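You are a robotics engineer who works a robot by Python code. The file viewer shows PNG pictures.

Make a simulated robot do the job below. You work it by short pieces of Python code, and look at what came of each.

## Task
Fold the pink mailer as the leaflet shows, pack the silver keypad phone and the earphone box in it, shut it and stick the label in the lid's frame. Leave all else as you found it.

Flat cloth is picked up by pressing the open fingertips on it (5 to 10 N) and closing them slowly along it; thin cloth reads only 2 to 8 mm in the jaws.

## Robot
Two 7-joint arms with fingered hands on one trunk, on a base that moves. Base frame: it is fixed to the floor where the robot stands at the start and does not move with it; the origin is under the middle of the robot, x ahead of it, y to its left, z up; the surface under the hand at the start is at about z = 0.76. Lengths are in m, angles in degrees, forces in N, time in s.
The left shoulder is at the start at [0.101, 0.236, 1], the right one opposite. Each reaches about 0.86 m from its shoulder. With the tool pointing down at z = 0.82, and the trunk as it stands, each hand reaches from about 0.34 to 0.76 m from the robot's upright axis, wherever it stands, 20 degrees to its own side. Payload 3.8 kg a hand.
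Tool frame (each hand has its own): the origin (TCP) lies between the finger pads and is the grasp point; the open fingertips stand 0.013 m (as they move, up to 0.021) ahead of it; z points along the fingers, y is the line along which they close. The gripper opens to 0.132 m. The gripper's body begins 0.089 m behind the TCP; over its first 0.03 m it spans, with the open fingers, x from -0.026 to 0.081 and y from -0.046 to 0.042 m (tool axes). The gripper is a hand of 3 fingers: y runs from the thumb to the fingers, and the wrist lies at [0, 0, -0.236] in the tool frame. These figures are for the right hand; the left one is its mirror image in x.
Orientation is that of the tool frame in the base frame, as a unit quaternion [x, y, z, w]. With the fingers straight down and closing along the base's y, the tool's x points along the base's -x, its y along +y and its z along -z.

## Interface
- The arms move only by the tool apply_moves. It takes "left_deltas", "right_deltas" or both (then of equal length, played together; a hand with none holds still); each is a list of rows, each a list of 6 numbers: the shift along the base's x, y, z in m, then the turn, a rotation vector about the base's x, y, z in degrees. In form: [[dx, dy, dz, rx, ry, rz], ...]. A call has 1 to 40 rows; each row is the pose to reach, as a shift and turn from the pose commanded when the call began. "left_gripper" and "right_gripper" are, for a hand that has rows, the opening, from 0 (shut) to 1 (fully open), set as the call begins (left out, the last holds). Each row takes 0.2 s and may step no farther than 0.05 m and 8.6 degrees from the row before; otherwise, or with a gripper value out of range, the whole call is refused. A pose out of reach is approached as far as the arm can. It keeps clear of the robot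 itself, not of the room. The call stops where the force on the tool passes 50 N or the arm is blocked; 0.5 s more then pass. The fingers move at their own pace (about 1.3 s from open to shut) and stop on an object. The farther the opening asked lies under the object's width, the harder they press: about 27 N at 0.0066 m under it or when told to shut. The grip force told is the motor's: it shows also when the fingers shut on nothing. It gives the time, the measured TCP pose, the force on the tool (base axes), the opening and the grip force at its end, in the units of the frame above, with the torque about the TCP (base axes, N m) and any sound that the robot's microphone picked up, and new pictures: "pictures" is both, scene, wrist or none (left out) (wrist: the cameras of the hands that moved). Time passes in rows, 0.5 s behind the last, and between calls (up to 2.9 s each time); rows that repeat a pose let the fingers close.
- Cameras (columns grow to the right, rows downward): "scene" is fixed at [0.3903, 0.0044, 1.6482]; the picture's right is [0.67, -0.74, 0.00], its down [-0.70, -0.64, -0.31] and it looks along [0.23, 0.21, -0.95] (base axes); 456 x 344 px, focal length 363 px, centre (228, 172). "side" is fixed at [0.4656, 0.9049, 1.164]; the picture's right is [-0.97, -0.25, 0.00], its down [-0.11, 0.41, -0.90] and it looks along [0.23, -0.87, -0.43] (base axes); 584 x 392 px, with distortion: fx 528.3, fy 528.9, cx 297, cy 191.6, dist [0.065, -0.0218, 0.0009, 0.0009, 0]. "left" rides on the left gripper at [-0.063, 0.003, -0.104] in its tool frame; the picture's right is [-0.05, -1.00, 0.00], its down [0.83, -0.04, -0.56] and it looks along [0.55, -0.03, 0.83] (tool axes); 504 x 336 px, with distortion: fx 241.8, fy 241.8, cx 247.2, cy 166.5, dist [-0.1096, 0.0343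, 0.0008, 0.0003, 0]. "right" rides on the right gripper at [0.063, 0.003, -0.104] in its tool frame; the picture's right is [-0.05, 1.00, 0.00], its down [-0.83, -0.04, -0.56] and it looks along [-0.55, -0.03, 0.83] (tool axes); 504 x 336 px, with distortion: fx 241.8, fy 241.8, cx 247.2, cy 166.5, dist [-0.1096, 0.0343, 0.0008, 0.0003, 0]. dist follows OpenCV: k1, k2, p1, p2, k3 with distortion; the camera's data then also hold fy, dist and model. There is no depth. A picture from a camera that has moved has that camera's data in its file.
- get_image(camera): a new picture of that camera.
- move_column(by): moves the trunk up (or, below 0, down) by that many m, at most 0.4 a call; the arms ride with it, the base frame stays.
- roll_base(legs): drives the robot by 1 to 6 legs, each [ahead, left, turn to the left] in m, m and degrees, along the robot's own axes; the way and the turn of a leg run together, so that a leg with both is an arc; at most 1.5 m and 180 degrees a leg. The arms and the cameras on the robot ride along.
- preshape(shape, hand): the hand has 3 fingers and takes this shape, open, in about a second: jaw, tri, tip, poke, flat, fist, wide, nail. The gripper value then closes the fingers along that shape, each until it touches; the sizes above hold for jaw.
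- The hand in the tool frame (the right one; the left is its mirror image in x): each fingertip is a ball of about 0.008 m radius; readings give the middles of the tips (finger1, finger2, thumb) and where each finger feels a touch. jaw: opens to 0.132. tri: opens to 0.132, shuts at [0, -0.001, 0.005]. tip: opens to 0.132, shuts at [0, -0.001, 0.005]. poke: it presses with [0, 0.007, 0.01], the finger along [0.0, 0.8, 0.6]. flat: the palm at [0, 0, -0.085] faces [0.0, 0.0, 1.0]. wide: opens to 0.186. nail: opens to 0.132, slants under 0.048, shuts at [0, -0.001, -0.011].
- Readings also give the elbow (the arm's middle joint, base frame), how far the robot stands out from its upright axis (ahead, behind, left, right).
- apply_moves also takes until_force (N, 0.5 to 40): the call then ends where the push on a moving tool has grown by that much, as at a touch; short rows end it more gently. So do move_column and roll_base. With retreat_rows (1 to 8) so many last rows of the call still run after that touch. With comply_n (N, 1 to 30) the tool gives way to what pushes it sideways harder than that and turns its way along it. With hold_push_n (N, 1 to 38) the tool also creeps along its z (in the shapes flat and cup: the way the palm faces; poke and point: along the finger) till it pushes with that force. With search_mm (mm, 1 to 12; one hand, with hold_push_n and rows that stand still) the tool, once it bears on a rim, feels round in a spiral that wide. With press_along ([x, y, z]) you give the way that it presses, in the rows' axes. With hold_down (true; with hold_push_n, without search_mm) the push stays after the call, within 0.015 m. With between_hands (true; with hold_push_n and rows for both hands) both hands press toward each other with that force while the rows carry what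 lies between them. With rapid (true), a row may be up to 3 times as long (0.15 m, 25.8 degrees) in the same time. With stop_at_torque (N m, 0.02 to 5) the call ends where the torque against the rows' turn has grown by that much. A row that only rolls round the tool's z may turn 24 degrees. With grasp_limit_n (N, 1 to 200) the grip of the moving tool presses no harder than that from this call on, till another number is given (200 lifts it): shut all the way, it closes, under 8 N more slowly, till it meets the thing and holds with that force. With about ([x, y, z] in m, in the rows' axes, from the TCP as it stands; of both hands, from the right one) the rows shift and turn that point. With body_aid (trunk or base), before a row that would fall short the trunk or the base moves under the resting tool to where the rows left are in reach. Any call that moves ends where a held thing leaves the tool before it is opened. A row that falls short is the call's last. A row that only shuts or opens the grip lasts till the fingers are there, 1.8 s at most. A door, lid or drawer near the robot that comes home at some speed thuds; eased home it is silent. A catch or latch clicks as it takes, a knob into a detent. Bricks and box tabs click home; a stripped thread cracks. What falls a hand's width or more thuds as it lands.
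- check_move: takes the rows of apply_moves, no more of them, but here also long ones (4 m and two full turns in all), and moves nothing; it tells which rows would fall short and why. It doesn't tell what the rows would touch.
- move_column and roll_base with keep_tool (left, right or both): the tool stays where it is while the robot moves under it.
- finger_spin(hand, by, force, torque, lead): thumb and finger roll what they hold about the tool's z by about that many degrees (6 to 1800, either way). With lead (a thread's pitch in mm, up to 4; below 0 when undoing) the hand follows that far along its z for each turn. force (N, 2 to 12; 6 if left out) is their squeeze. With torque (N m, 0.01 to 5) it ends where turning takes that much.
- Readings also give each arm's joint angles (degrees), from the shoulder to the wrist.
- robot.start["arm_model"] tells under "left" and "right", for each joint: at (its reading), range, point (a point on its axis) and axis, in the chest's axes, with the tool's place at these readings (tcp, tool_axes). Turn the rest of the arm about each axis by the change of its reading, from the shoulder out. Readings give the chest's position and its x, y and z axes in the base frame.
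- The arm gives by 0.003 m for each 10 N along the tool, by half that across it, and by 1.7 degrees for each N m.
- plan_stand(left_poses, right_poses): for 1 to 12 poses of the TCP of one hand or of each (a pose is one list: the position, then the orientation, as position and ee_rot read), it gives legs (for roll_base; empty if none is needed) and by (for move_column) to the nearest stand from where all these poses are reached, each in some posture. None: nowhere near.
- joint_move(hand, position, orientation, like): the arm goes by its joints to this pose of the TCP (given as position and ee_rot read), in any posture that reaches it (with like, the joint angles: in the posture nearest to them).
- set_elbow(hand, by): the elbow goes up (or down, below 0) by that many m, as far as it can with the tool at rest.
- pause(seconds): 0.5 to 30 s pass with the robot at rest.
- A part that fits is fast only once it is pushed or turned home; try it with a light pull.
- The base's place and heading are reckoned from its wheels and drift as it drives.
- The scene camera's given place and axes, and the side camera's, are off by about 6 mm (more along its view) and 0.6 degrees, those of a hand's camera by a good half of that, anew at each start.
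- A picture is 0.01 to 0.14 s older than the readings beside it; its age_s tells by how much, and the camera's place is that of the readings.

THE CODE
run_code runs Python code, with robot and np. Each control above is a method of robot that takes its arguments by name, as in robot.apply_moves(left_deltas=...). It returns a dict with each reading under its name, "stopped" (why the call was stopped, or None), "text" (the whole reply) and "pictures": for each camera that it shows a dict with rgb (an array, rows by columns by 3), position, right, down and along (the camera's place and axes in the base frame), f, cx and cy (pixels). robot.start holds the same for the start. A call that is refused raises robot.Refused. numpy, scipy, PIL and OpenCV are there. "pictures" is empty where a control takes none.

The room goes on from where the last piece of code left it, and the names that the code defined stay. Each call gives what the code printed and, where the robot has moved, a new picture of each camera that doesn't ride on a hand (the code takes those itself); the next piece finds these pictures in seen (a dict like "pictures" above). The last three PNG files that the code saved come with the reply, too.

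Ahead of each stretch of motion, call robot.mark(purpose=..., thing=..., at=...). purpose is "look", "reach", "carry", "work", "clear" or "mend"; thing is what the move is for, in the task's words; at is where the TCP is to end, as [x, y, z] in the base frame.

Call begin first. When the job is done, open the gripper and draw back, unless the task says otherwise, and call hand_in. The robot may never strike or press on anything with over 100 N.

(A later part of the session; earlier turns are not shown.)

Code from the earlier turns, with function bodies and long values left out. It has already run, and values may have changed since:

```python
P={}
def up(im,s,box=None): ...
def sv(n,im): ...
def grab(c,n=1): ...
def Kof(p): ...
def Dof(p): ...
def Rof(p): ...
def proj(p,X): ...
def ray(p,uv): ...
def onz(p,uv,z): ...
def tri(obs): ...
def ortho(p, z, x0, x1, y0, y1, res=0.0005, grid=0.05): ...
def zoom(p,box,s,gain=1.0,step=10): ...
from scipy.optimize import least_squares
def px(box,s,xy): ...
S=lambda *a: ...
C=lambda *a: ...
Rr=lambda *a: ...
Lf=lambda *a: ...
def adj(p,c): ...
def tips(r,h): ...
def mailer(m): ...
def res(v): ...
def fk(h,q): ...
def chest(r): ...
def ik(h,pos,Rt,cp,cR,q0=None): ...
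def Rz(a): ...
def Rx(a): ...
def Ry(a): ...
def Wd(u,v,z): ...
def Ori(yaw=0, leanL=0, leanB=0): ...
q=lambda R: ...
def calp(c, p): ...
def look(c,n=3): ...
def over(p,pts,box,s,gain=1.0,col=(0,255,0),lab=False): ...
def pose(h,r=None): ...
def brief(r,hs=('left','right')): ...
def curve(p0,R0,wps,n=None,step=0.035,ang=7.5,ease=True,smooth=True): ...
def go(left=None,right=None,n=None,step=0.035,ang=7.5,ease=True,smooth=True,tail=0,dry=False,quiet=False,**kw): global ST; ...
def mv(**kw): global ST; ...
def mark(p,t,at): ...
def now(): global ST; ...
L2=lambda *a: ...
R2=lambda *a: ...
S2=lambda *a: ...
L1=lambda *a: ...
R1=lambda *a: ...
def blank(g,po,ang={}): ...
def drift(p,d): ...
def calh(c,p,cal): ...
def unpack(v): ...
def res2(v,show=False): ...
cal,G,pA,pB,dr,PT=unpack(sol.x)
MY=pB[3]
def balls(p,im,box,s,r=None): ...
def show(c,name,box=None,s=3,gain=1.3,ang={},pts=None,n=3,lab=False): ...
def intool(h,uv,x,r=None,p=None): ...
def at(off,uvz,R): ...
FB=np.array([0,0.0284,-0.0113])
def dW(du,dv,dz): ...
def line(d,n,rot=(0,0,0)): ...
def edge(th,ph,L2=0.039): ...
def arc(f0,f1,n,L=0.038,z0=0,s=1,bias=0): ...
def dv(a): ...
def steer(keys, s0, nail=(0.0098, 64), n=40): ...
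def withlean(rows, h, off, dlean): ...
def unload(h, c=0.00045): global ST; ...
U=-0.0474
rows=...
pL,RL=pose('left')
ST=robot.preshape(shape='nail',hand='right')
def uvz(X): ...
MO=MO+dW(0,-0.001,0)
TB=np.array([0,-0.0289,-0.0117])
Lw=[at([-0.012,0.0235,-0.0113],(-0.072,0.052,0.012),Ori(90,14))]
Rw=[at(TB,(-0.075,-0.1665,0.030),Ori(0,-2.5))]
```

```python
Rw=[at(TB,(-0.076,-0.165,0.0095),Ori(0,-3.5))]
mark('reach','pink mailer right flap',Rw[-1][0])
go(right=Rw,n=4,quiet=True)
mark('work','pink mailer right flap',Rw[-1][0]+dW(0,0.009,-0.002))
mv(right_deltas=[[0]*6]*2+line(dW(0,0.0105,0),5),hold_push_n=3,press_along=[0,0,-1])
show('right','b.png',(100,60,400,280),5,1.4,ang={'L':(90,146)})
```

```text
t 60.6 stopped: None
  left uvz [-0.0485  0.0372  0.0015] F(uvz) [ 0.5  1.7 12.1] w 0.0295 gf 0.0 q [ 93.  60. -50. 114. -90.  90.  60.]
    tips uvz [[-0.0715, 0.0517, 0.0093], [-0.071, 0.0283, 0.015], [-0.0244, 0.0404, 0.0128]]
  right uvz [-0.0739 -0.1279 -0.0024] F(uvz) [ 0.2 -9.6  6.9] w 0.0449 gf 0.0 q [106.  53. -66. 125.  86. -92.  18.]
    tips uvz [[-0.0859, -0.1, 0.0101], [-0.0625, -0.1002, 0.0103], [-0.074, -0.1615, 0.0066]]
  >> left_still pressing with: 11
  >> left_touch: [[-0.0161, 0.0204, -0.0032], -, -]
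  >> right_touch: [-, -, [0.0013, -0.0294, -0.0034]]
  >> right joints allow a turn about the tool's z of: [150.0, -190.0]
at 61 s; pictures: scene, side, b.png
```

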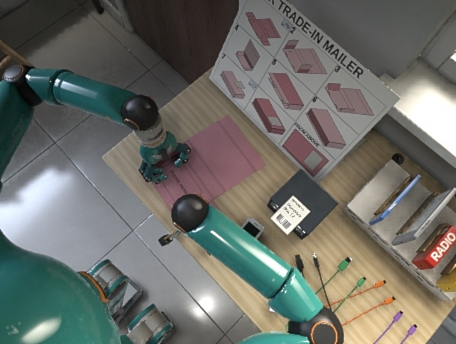

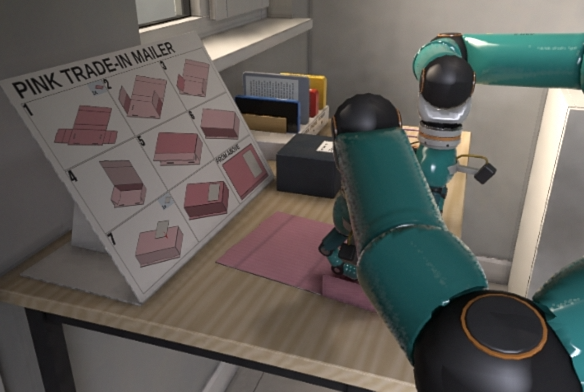

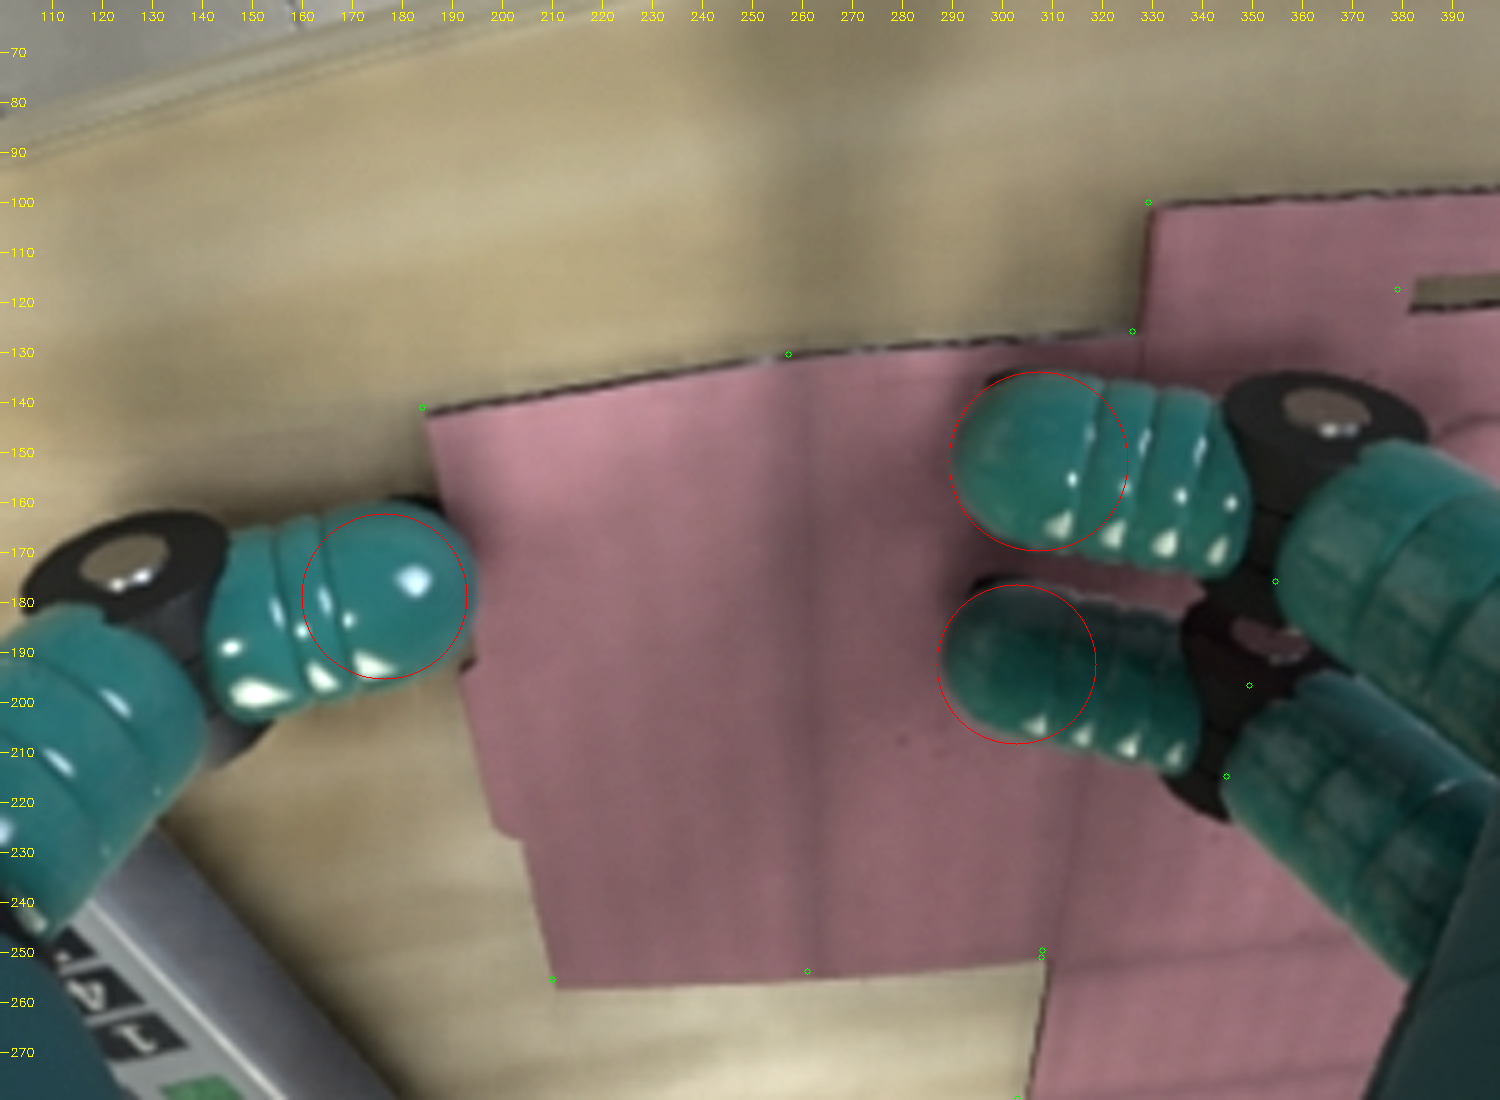

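```python
rows=[list(np.array(q)+np.r_[dW(0,-0.001,0),0,0,0]) for q in arc(0,112,15,L=0.030,z0=0.002,s=-1)]
rows=[[float(x) for x in q] for q in rows]
mark('work','pink mailer right flap',pose('right')[0]+rows[-1][:3])
mv(right_deltas=rows+[rows[-1]])
show('right','b.png',(100,60,400,280),5,1.4,ang={'L':(90,146),'R':(0,112)})
```

```text
t 64.0 stopped: None
  left uvz [-0.0482  0.0385  0.0026] F(uvz) [ 0.5  2.8 10.6] w 0.0292 gf 0.0 q [ 93.  60. -50. 114. -90.  90.  60.]
    tips uvz [[-0.0715, 0.0536, 0.0091], [-0.0706, 0.0296, 0.0162], [-0.024, 0.0416, 0.0138]]
  right uvz [-0.0763 -0.0837  0.0253] F(uvz) [-0.  -0.7 -1.1] w 0.0386 gf 0.1 q [111.  46. -65. 119.  88. -94.  20.]
    tips uvz [[-0.0883, -0.0559, 0.0381], [-0.0649, -0.0561, 0.0382], [-0.0766, -0.1131, 0.0355]]
  >> left_still pressing with: 11
  >> left_touch: [[-0.0158, 0.0179, -0.0032], -, -]
  >> right joints allow a turn about the tool's z of: [150.0, -190.0]
at 64 s; pictures: scene, side, b.png
```

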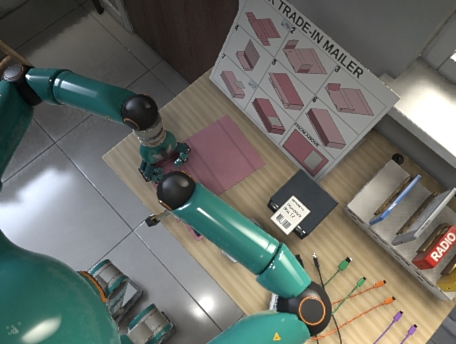

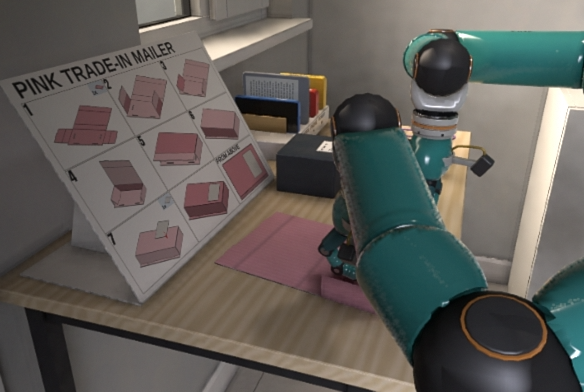

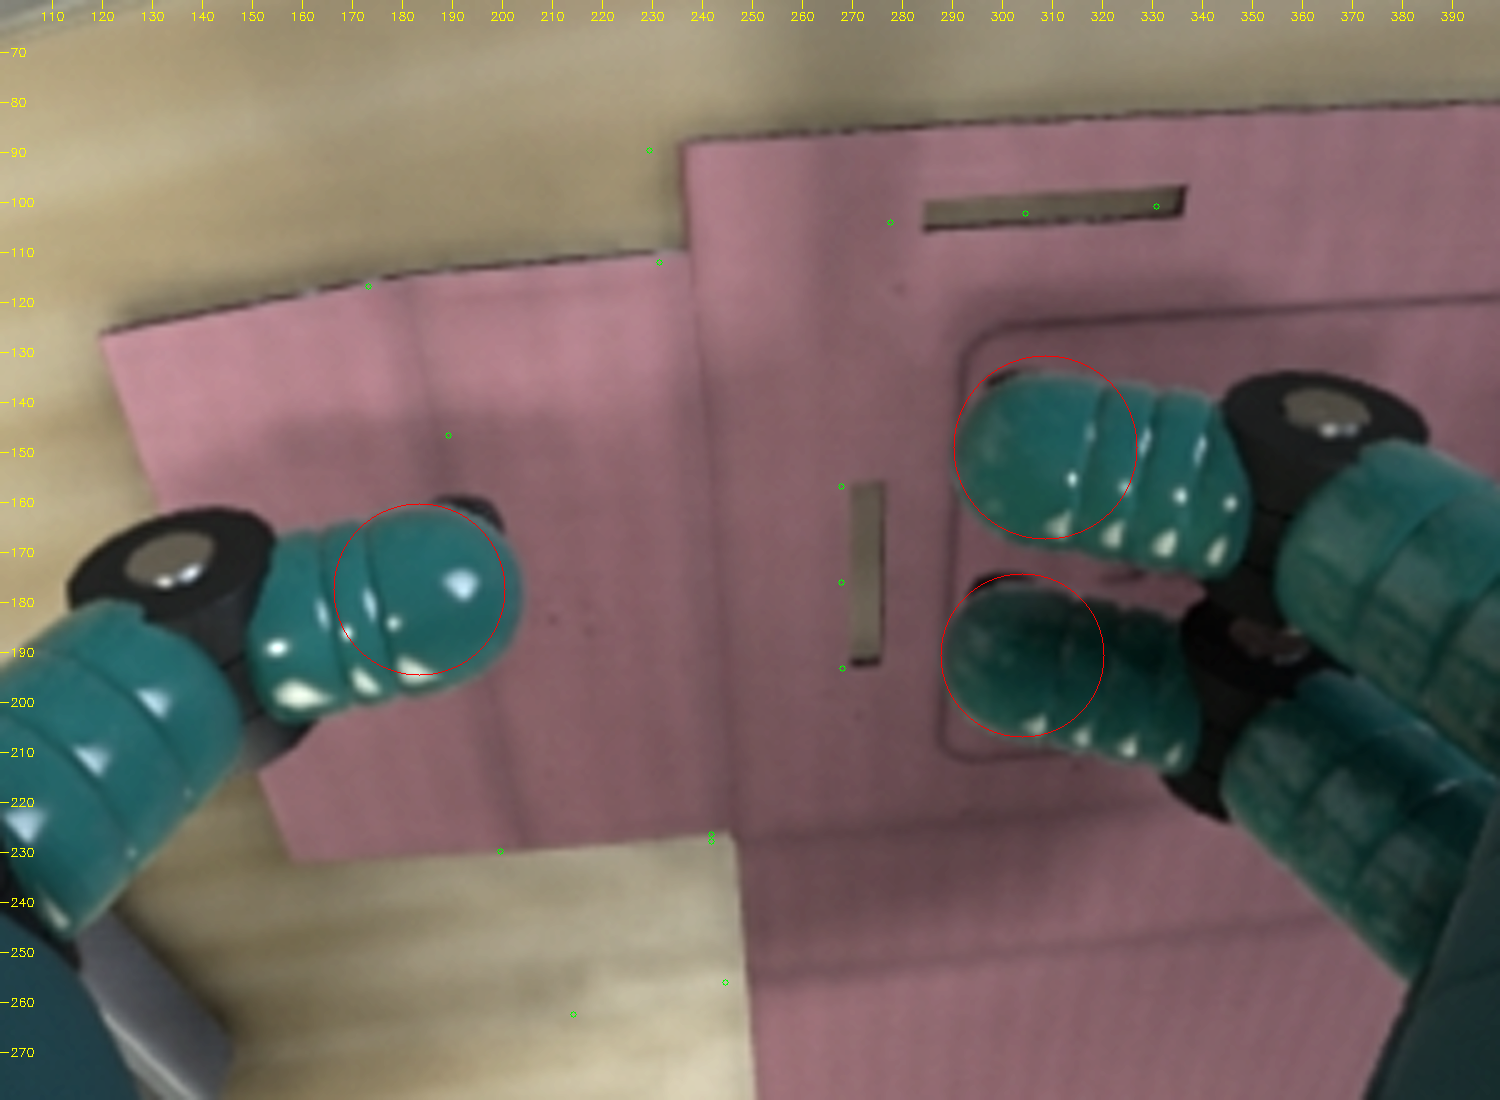

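```python
def fitpose(ob,ang0={},freeang=(),zfree=False,dz={}):
    # ob: list of (picture, {name: uv}); fits x,y,yaw and chosen crease angles
    def mk(v):
        a={k:list(x) for k,x in ang0.items()}
        for (k,i),x in zip(freeang,v[4:]): a[k][i]=x
        return blank(G,np.r_[v[0],v[1],v[2] if zfree else MO[2],v[3]],a),a
    def f(v):
        B,_=mk(v); return np.concatenate([(proj(p,[B[k] for k in o])-np.array(list(o.values()))).ravel() for p,o in ob]+[[(v[2]-MO[2])*100]])
    s=least_squares(f,np.r_[MO,MY,[ang0[k][i] for k,i in freeang]],x_scale=[.001]*3+[.01]+[1]*len(freeang))
    print('shift uvz',uvz(s.x[:3]),'dyaw',round(np.degrees(s.x[3]-MY),2),mk(s.x)[1],'rms',np.sqrt(np.mean(s.fun**2)).round(2)); return s.x
Z=lambda *a:px((100,60),5,a)
x=fitpose([(P['right'],{'BR':Z(681,139),'RbF':Z(688,250),'RmF':Z(404,275),'RoF':Z(99,335),'RoB':Z(291,863),'RmB':Z(528,851),'RbB':Z(733,831),'sFRo':Z(922,218),'sFRi':Z(1187,201),'sRf':Z(868,483),'sRb':Z(866,667)})],{'R':[0,0]},[('R',0),('R',1)])
show('left','a.png',(150,180,350,300),7,1.3,ang={'L':(90,146)})
```

```text
shift uvz [[-0.0004  0.0034  0.    ]] dyaw -0.12 {'R': [np.float64(0.19840136695182417), np.float64(3.7920090686805303)]} rms 0.54
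at 64 s; pictures: a.png
```

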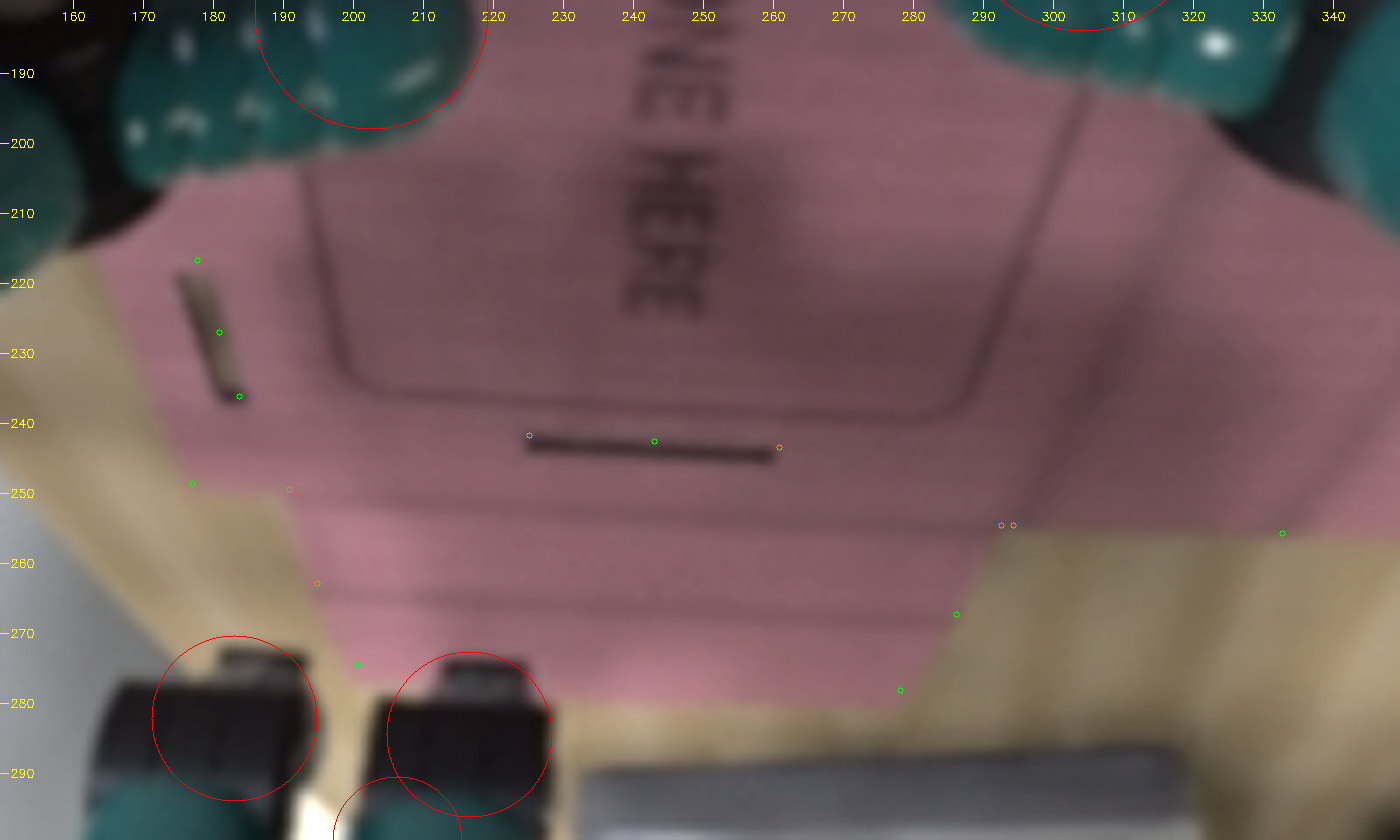

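```python
MO=x[:3].copy(); MO[2]=pB[2]
mark('mend','pink mailer right flap',Wd(-0.076,-0.135,0))
mv(left_deltas=[[0]*6]*2,hold_push_n=16,press_along=[0,0,-1],hold_down=True)
Rw=[at(TB,(-0.072,-0.152,0.028),Ori(0,-3.5)),at(TB,(-0.070,-0.1655,0.016),Ori(0,-3.5)),at(TB,(-0.070,-0.1655,0.009),Ori(0,-3.5))]
go(right=Rw,step=0.014,quiet=True)
mv(right_deltas=[[0]*6]*2+line(dW(0,0.0105,0),5),hold_push_n=2.5,press_along=[0,0,-1])
show('right','b.png',(100,60,400,280),5,1.4,ang={'L':(90,146),'R':(0,4)})
```

```text
t 64.9 stopped: None
  left uvz [-0.0476  0.0347  0.0009] F(uvz) [ 0.1  3.7 13.7] w 0.0296 gf 0.0 q [ 93.  60. -50. 114. -90.  90.  60.]
    tips uvz [[-0.0706, 0.0491, 0.0087], [-0.07, 0.0258, 0.0145], [-0.0234, 0.0378, 0.0121]]
  right uvz [-0.076  -0.0874  0.0254] F(uvz) [-0.4  0.  -0.3] w 0.0386 gf 0.0 q [111.  46. -64. 119.  88. -94.  20.]
    tips uvz [[-0.088, -0.0596, 0.0382], [-0.0646, -0.0598, 0.0384], [-0.0765, -0.1169, 0.0356]]
  >> left_mean force: [-0.13, 2.53, 13.13]
  >> left_still pressing with: 16
  >> left_touch: [[-0.0154, 0.0179, -0.0038], -, -]
  >> right_mean force: [0.65, 0.15, 0.16]
  >> left joints allow a turn about the tool's z of: [230.0, -110.0]
t 68.7 stopped: None
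  left uvz [-0.0474  0.0347  0.0014] F(uvz) [ 0.9  4.  15.4] w 0.0293 gf 0.1 q [ 92.  59. -51. 114. -91.  90.  60.]
    tips uvz [[-0.0698, 0.0486, 0.0095], [-0.0698, 0.0258, 0.015], [-0.0232, 0.0378, 0.0126]]
  right uvz [-0.0698 -0.1279 -0.0022] F(uvz) [-0.2 -8.3  5.4] w 0.0448 gf 0.3 q [105.  52. -66. 124.  85. -92.  17.]
    tips uvz [[-0.0817, -0.1, 0.0103], [-0.0583, -0.1003, 0.0105], [-0.0699, -0.1615, 0.0073]]
  >> left_still pressing with: 16
  >> left_touch: [[-0.0166, 0.0185, -0.0035], -, -]
  >> right_touch: [-, -, [0.0013, -0.0281, -0.0026]]
  >> right joints allow a turn about the tool's z of: [160.0, -190.0]
at 69 s; pictures: scene, side, b.png
```

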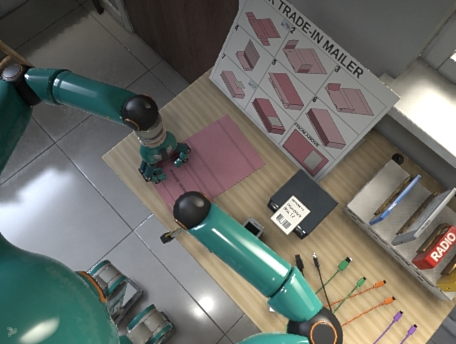

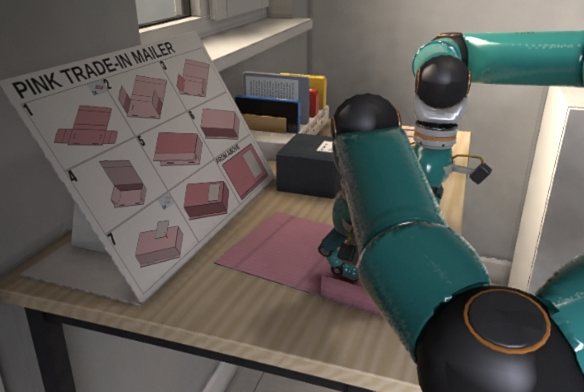

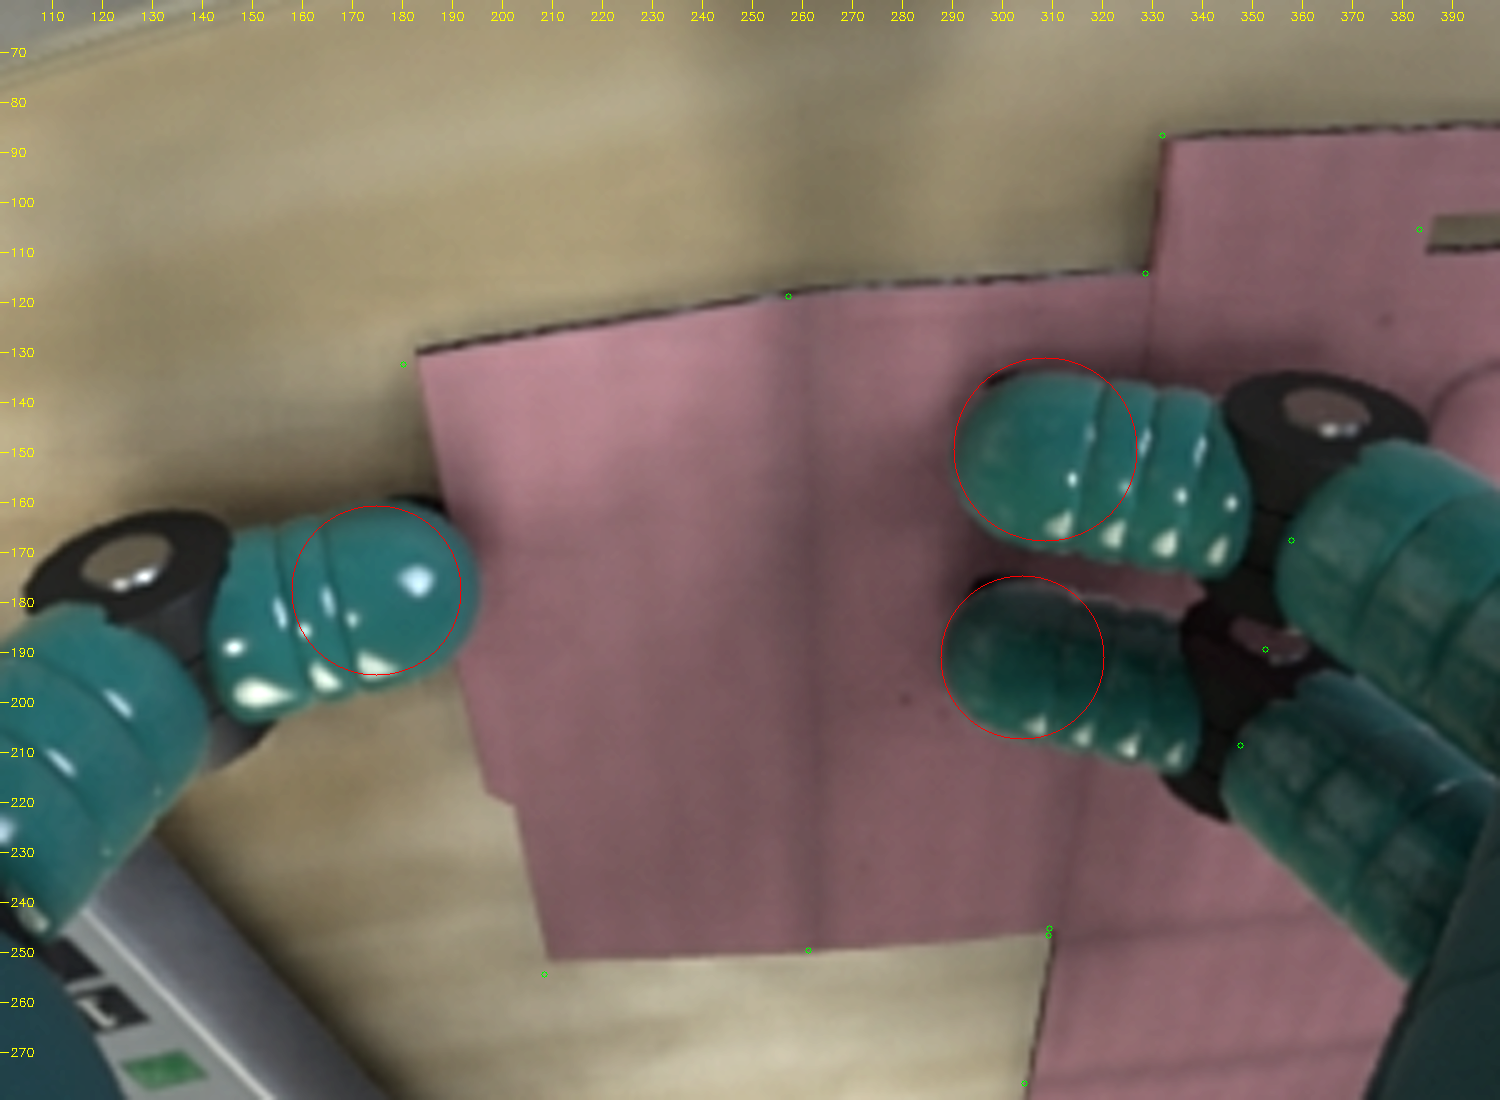

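```python
rows=arc(0,22,5,L=0.029,z0=0.0015,s=-1)
mark('work','pink mailer right flap',pose('right')[0]+rows[-1][:3])
mv(right_deltas=rows+[rows[-1]]*2)
show('right','b.png',(100,60,400,280),5,1.4,ang={'L':(90,146),'R':(0,22)})
```

```text
t 70.3 stopped: None
  left uvz [-0.0479  0.0348  0.002 ] F(uvz) [ 0.1  3.7 16.3] w 0.0292 gf 0.0 q [ 92.  59. -51. 114. -91.  90.  60.]
    tips uvz [[-0.0703, 0.0487, 0.0101], [-0.0704, 0.0259, 0.0156], [-0.0237, 0.0378, 0.0132]]
  right uvz [-0.0695 -0.1232  0.0076] F(uvz) [-0.9  0.1  0.3] w 0.0383 gf 0.1 q [106.  52. -65. 123.  86. -92.  17.]
    tips uvz [[-0.0815, -0.0954, 0.0204], [-0.0581, -0.0956, 0.0206], [-0.0695, -0.1515, 0.0187]]
  >> left_mean force: [1.58, 2.83, 16.78]
  >> left_still pressing with: 16
  >> left_touch: [[-0.0162, 0.0186, -0.0028], -, -]
  >> right_mean force: [0.01, 0.08, 0.14]
  >> right joints allow a turn about the tool's z of: [150.0, -190.0]
at 70 s; pictures: scene, side, b.png
```

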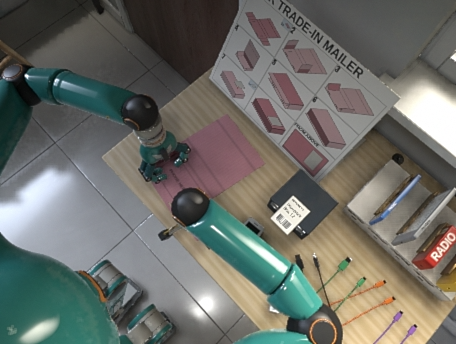

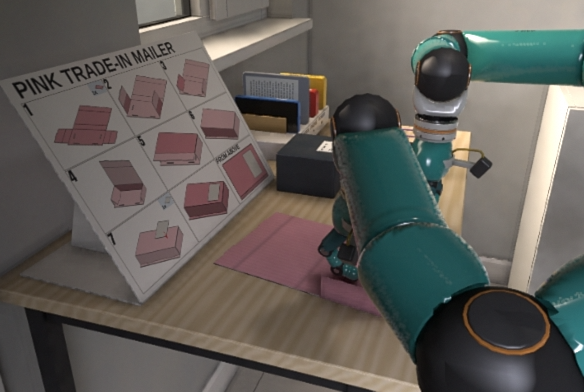

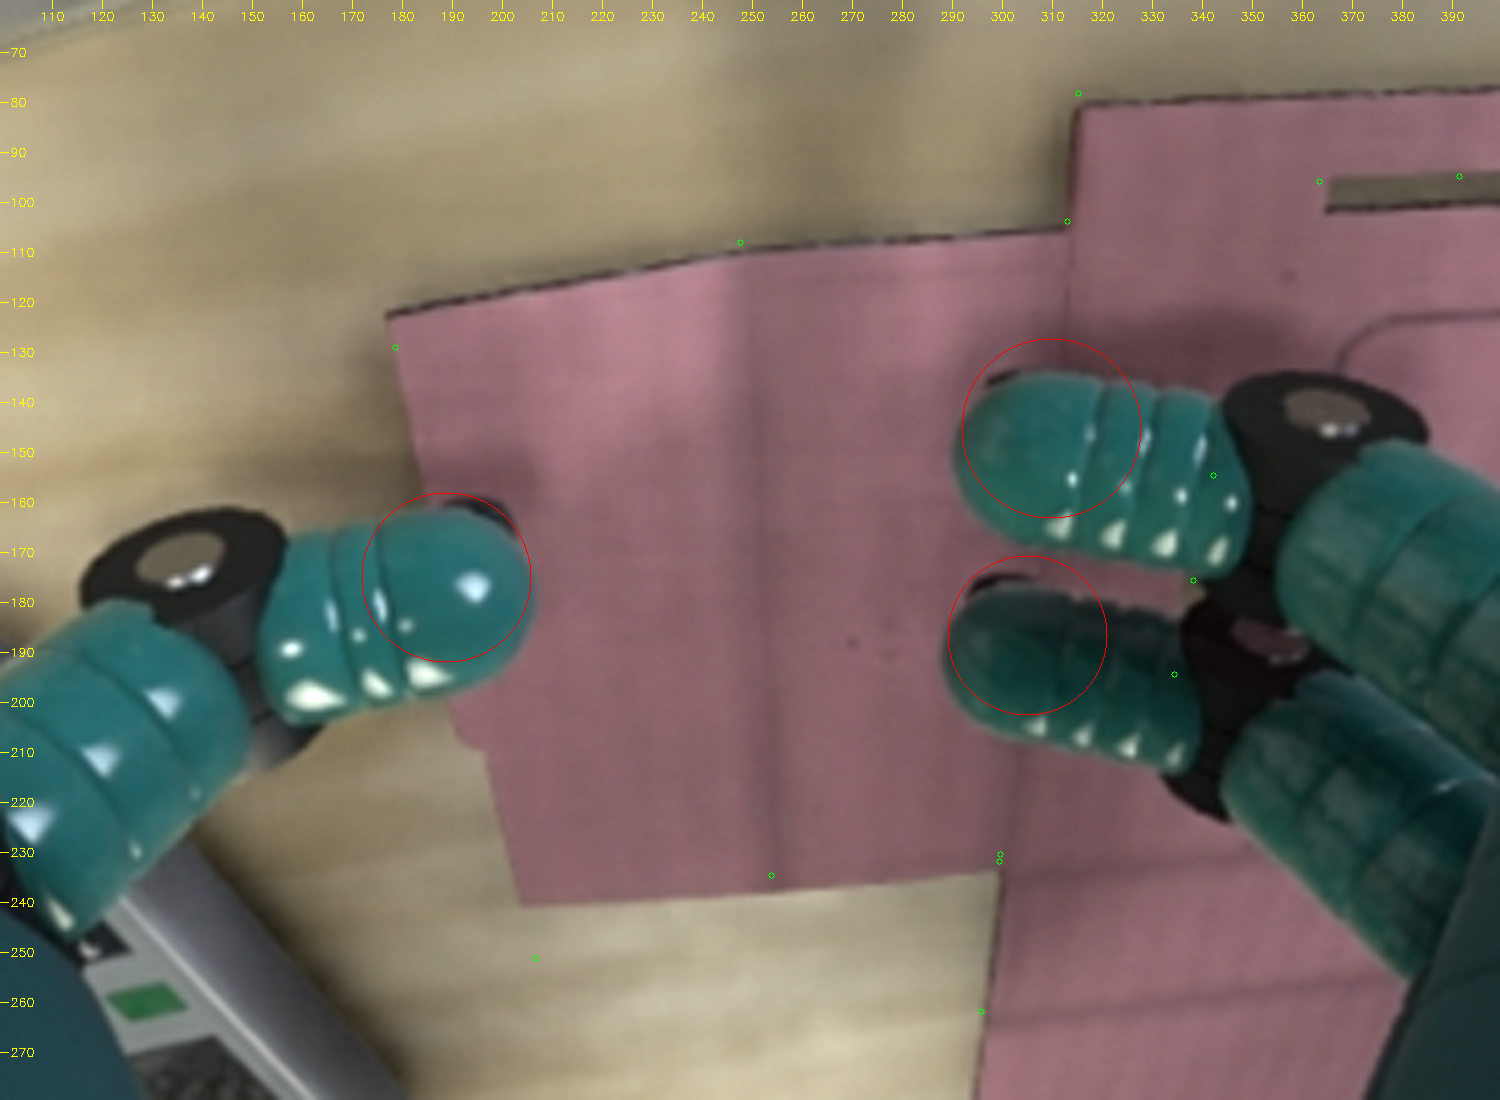

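```python
Rw=[(Wd(-0.066,-0.128,0.028),Ori(25,-3.5)),(Wd(-0.056,-0.135,0.035),Ori(100,-3)),(Wd(U,-0.138,0.022),Ori(170,-2.5)),at(FB,(U,-0.166,0.018),Ori(180,-2.5))]
go(right=Rw,dry=True,ang=8.2)
mark('mend','pink mailer right flap',Rw[-1][0])
go(right=Rw,ang=8.2)
show('right','b.png',(100,0,504,280),4,1.4,ang={'L':(90,146),'R':(0,0)})
```

```text
27 every row is in reach
right fingertips at the last pose, as now bent (base frame): [[0.493, 0.119, 0.78], [0.47, 0.124, 0.78], [0.494, 0.176, 0.784]]
t 76.2 stopped: None
  left uvz [-0.0479  0.0346  0.0018] F(uvz) [-0.   3.7 17. ] w 0.0295 gf 0.1 q [ 93.  59. -51. 114. -91.  90.  60.]
    tips uvz [[-0.0704, 0.0484, 0.0099], [-0.0704, 0.0257, 0.0154], [-0.0238, 0.0376, 0.013]]
  right uvz [-0.0466 -0.1376  0.0076] F(uvz) [-0.1 -0.3  0.3] w 0.0386 gf 0.0 q [ 105.   55.  -64.  121.   87.  -93. -168.]
    tips uvz [[-0.0348, -0.1666, 0.0175], [-0.0582, -0.1664, 0.0176], [-0.0462, -0.1085, 0.0212]]
  >> left_still pressing with: 16
  >> left_touch: [[-0.016, 0.0195, -0.0027], -, -]
  >> right joints allow a turn about the tool's z of: [340.0, 0.0]
at 76 s; pictures: scene, side, b.png
```

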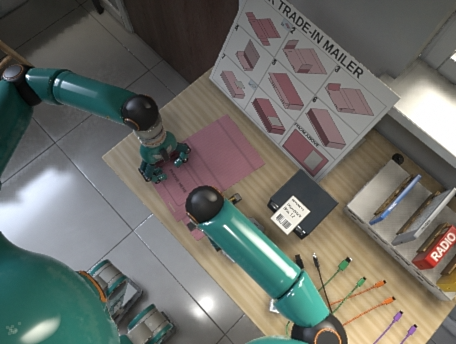

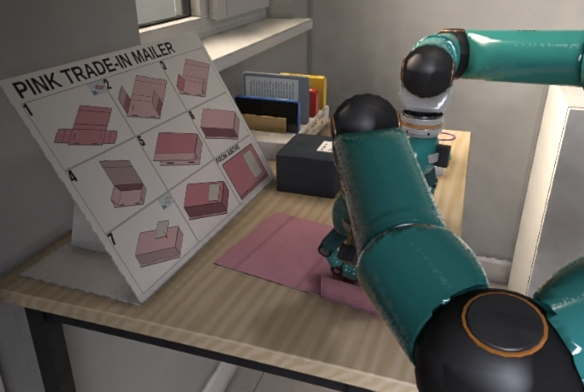

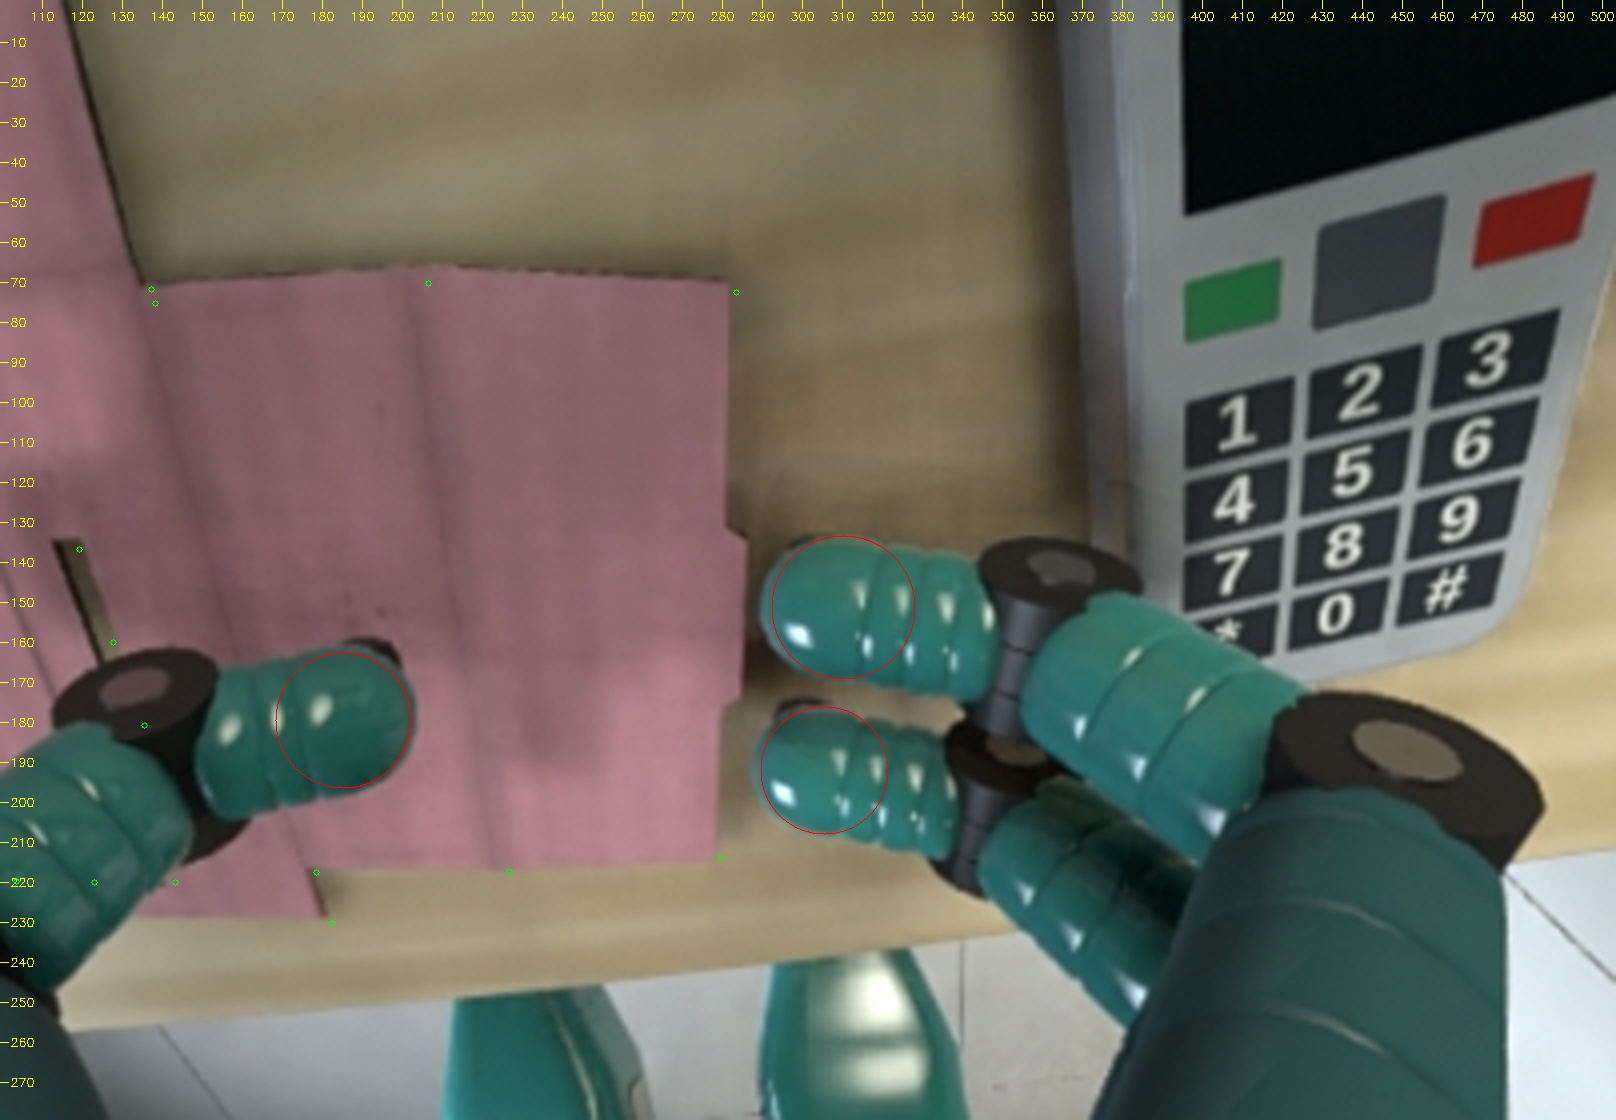

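```python
MO=MO+dW(0.001,0.001,0)
Rw=[at(FB,(U,-0.167,0.009),Ori(180,-2.3))]
mark('work','pink mailer right flap',Wd(U,-0.124,0.022))
go(right=Rw,n=2,quiet=True)
r=mv(right_deltas=[[0]*6]*2+line(dW(0,0.011,0),5),hold_push_n=4,press_along=[0,0,-1])
rows=arc(0,35,7,L=0.034,z0=0.002,s=-1)
mv(right_deltas=rows+[rows[-1]])
show('right','b.png',(100,30,400,280),5,1.4,ang={'L':(90,146),'R':(0,38)})
```

```text
t 78.8 stopped: None
  left uvz [-0.0491  0.0337  0.0018] F(uvz) [ 1.3  6.  16.1] w 0.0295 gf 0.0 q [ 93.  60. -51. 114. -91.  90.  60.]
    tips uvz [[-0.0715, 0.0475, 0.0099], [-0.0715, 0.0247, 0.0154], [-0.0249, 0.0367, 0.013]]
  right uvz [-0.0473 -0.1301 -0.0014] F(uvz) [-0.7 -9.6  6.2] w 0.0453 gf 0.1 q [ 105.   53.  -65.  119.   86.  -93. -167.]
    tips uvz [[-0.0361, -0.1629, 0.0074], [-0.0592, -0.1624, 0.0073], [-0.0467, -0.1008, 0.0119]]
  >> left_still pressing with: 16
  >> left_touch: [[-0.0168, 0.0183, -0.0029], -, -]
  >> right_touch: [[0.0111, 0.0283, -0.0028], [-0.0108, 0.0282, -0.0023], -]
  >> right joints allow a turn about the tool's z of: [340.0, 0.0]
t 81.3 stopped: None
  left uvz [-0.0488  0.0336  0.0019] F(uvz) [-0.8  3.6 15.9] w 0.0296 gf 0.1 q [ 93.  59. -51. 114. -91.  90.  60.]
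    tips uvz [[-0.0731, 0.048, 0.0102], [-0.0712, 0.0247, 0.0155], [-0.0246, 0.0368, 0.0131]]
  right uvz [-0.0466 -0.1197  0.0177] F(uvz) [-0.3 -0.6 -0.4] w 0.0378 gf 0.1 q [ 107.   52.  -64.  118.   88.  -94. -167.]
    tips uvz [[-0.035, -0.148, 0.028], [-0.0591, -0.1472, 0.027], [-0.0462, -0.0906, 0.0313]]
  >> left_still pressing with: 16
  >> left_touch: [[-0.0168, 0.0197, -0.0039], -, -]
  >> right joints allow a turn about the tool's z of: [340.0, 0.0]
at 81 s; pictures: scene, side, b.png
```

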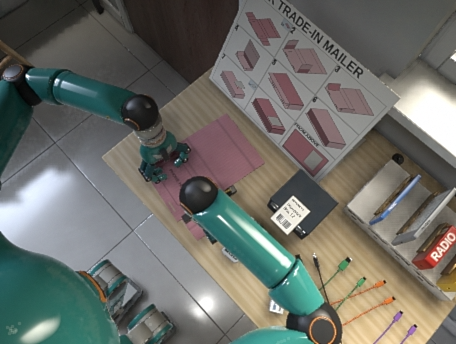

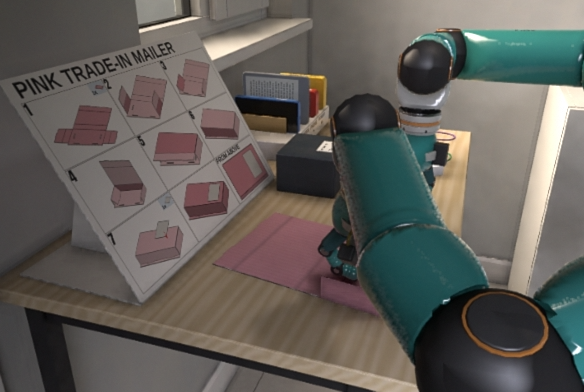

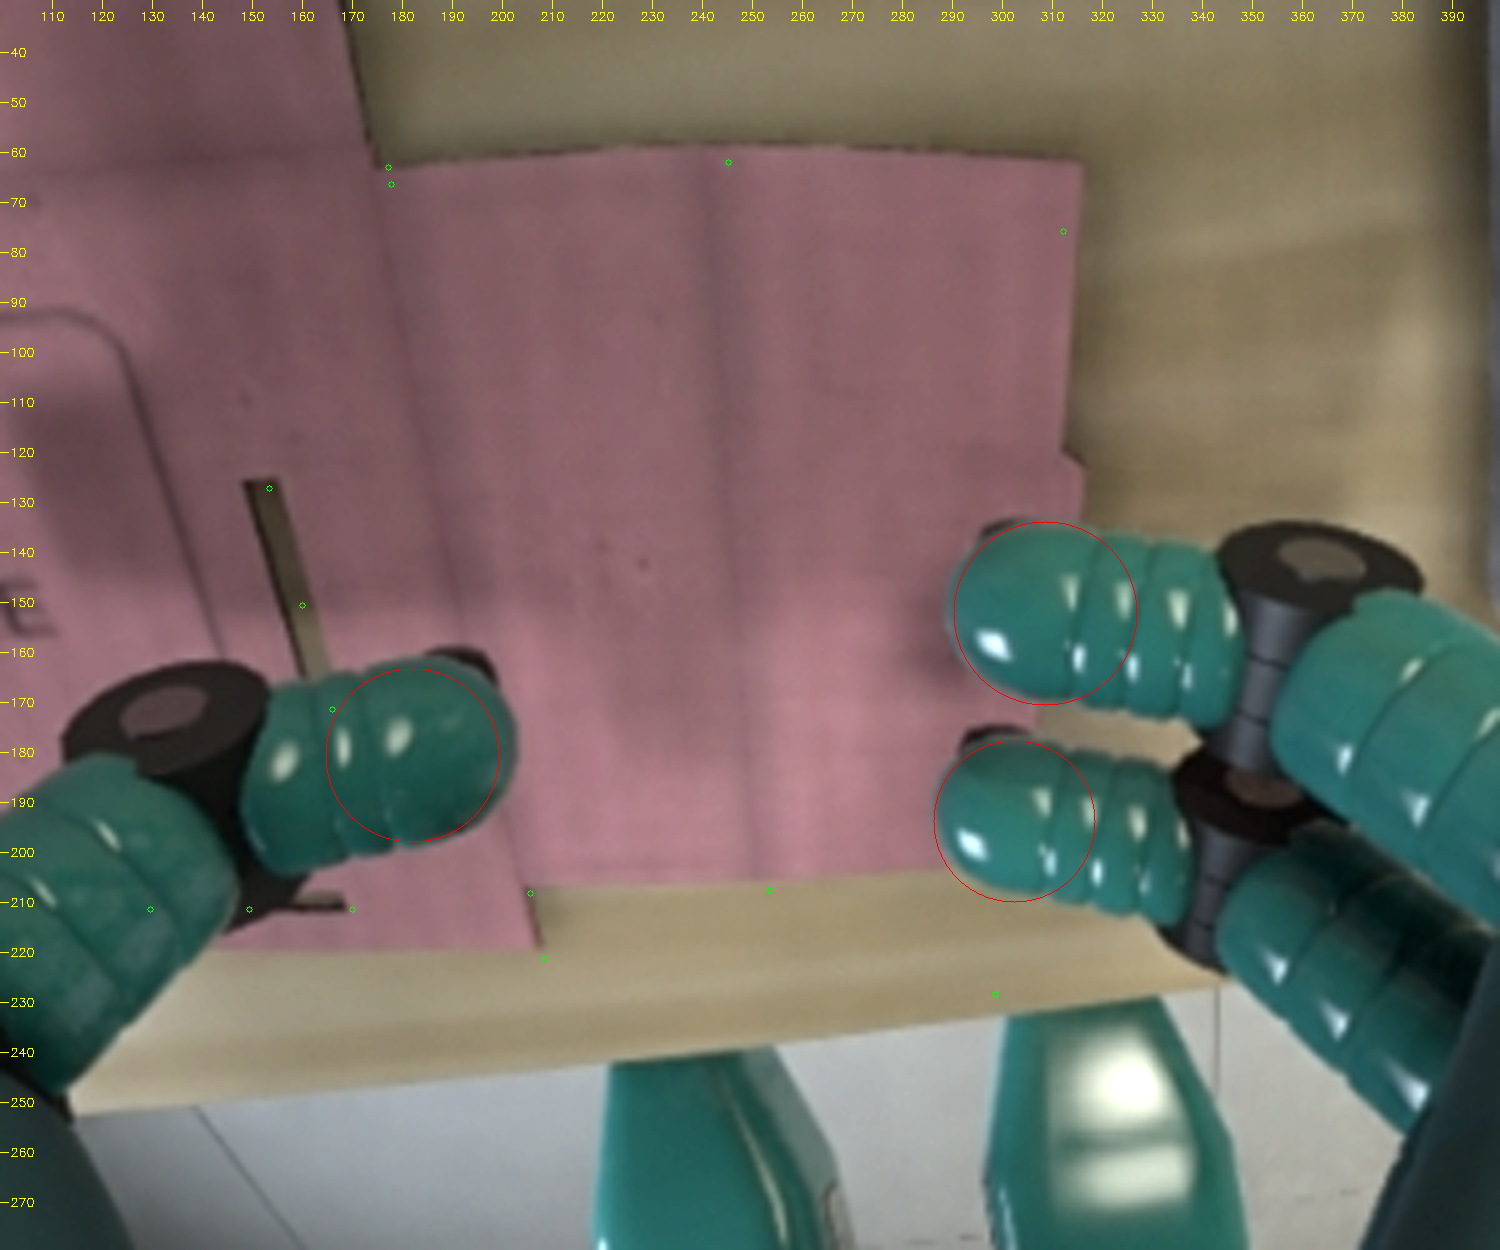

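```python
FB=np.array([0,0.0280,-0.0113])
Rw=[at(FB,(U,-0.163,0.020),Ori(180,-2.3)),at(FB,(U,-0.167,0.0085),Ori(180,-2.0))]
mark('mend','pink mailer right flap',Rw[-1][0])
go(right=Rw,n=4,quiet=True)
r=mv(right_deltas=[[0]*6]*2+line(dW(0,0.0065,0),4),hold_push_n=2,press_along=[0,0,-1])
show('right','b.png',(100,30,400,280),5,1.4,ang={'L':(90,146),'R':(0,0)})
sv('a.png',zoom(look('right',8),(260,110,340,220),12,1.8))
```

```text
t 84.0 stopped: None
  left uvz [-0.0489  0.0336  0.0019] F(uvz) [-0.1  2.5 16.5] w 0.0295 gf 0.2 q [ 93.  59. -51. 114. -91.  90.  60.]
    tips uvz [[-0.0725, 0.0479, 0.0101], [-0.0714, 0.0247, 0.0155], [-0.0248, 0.0367, 0.0131]]
  right uvz [-0.0497 -0.134  -0.0032] F(uvz) [ 0.1 -2.9  4.6] w 0.0399 gf 0.1 q [ 104.   53.  -65.  120.   86.  -93. -168.]
    tips uvz [[-0.0381, -0.1622, 0.0073], [-0.0619, -0.1625, 0.007], [-0.0492, -0.1047, 0.0101]]
  >> left_still pressing with: 16
  >> left_touch: [[-0.016, 0.0192, -0.0033], -, -]
  >> right_touch: [[0.0116, 0.0243, -0.0033], [-0.0112, 0.0244, -0.0035], -]
  >> right joints allow a turn about the tool's z of: [340.0, 0.0]
at 84 s; pictures: scene, side, b.png, a.png
```

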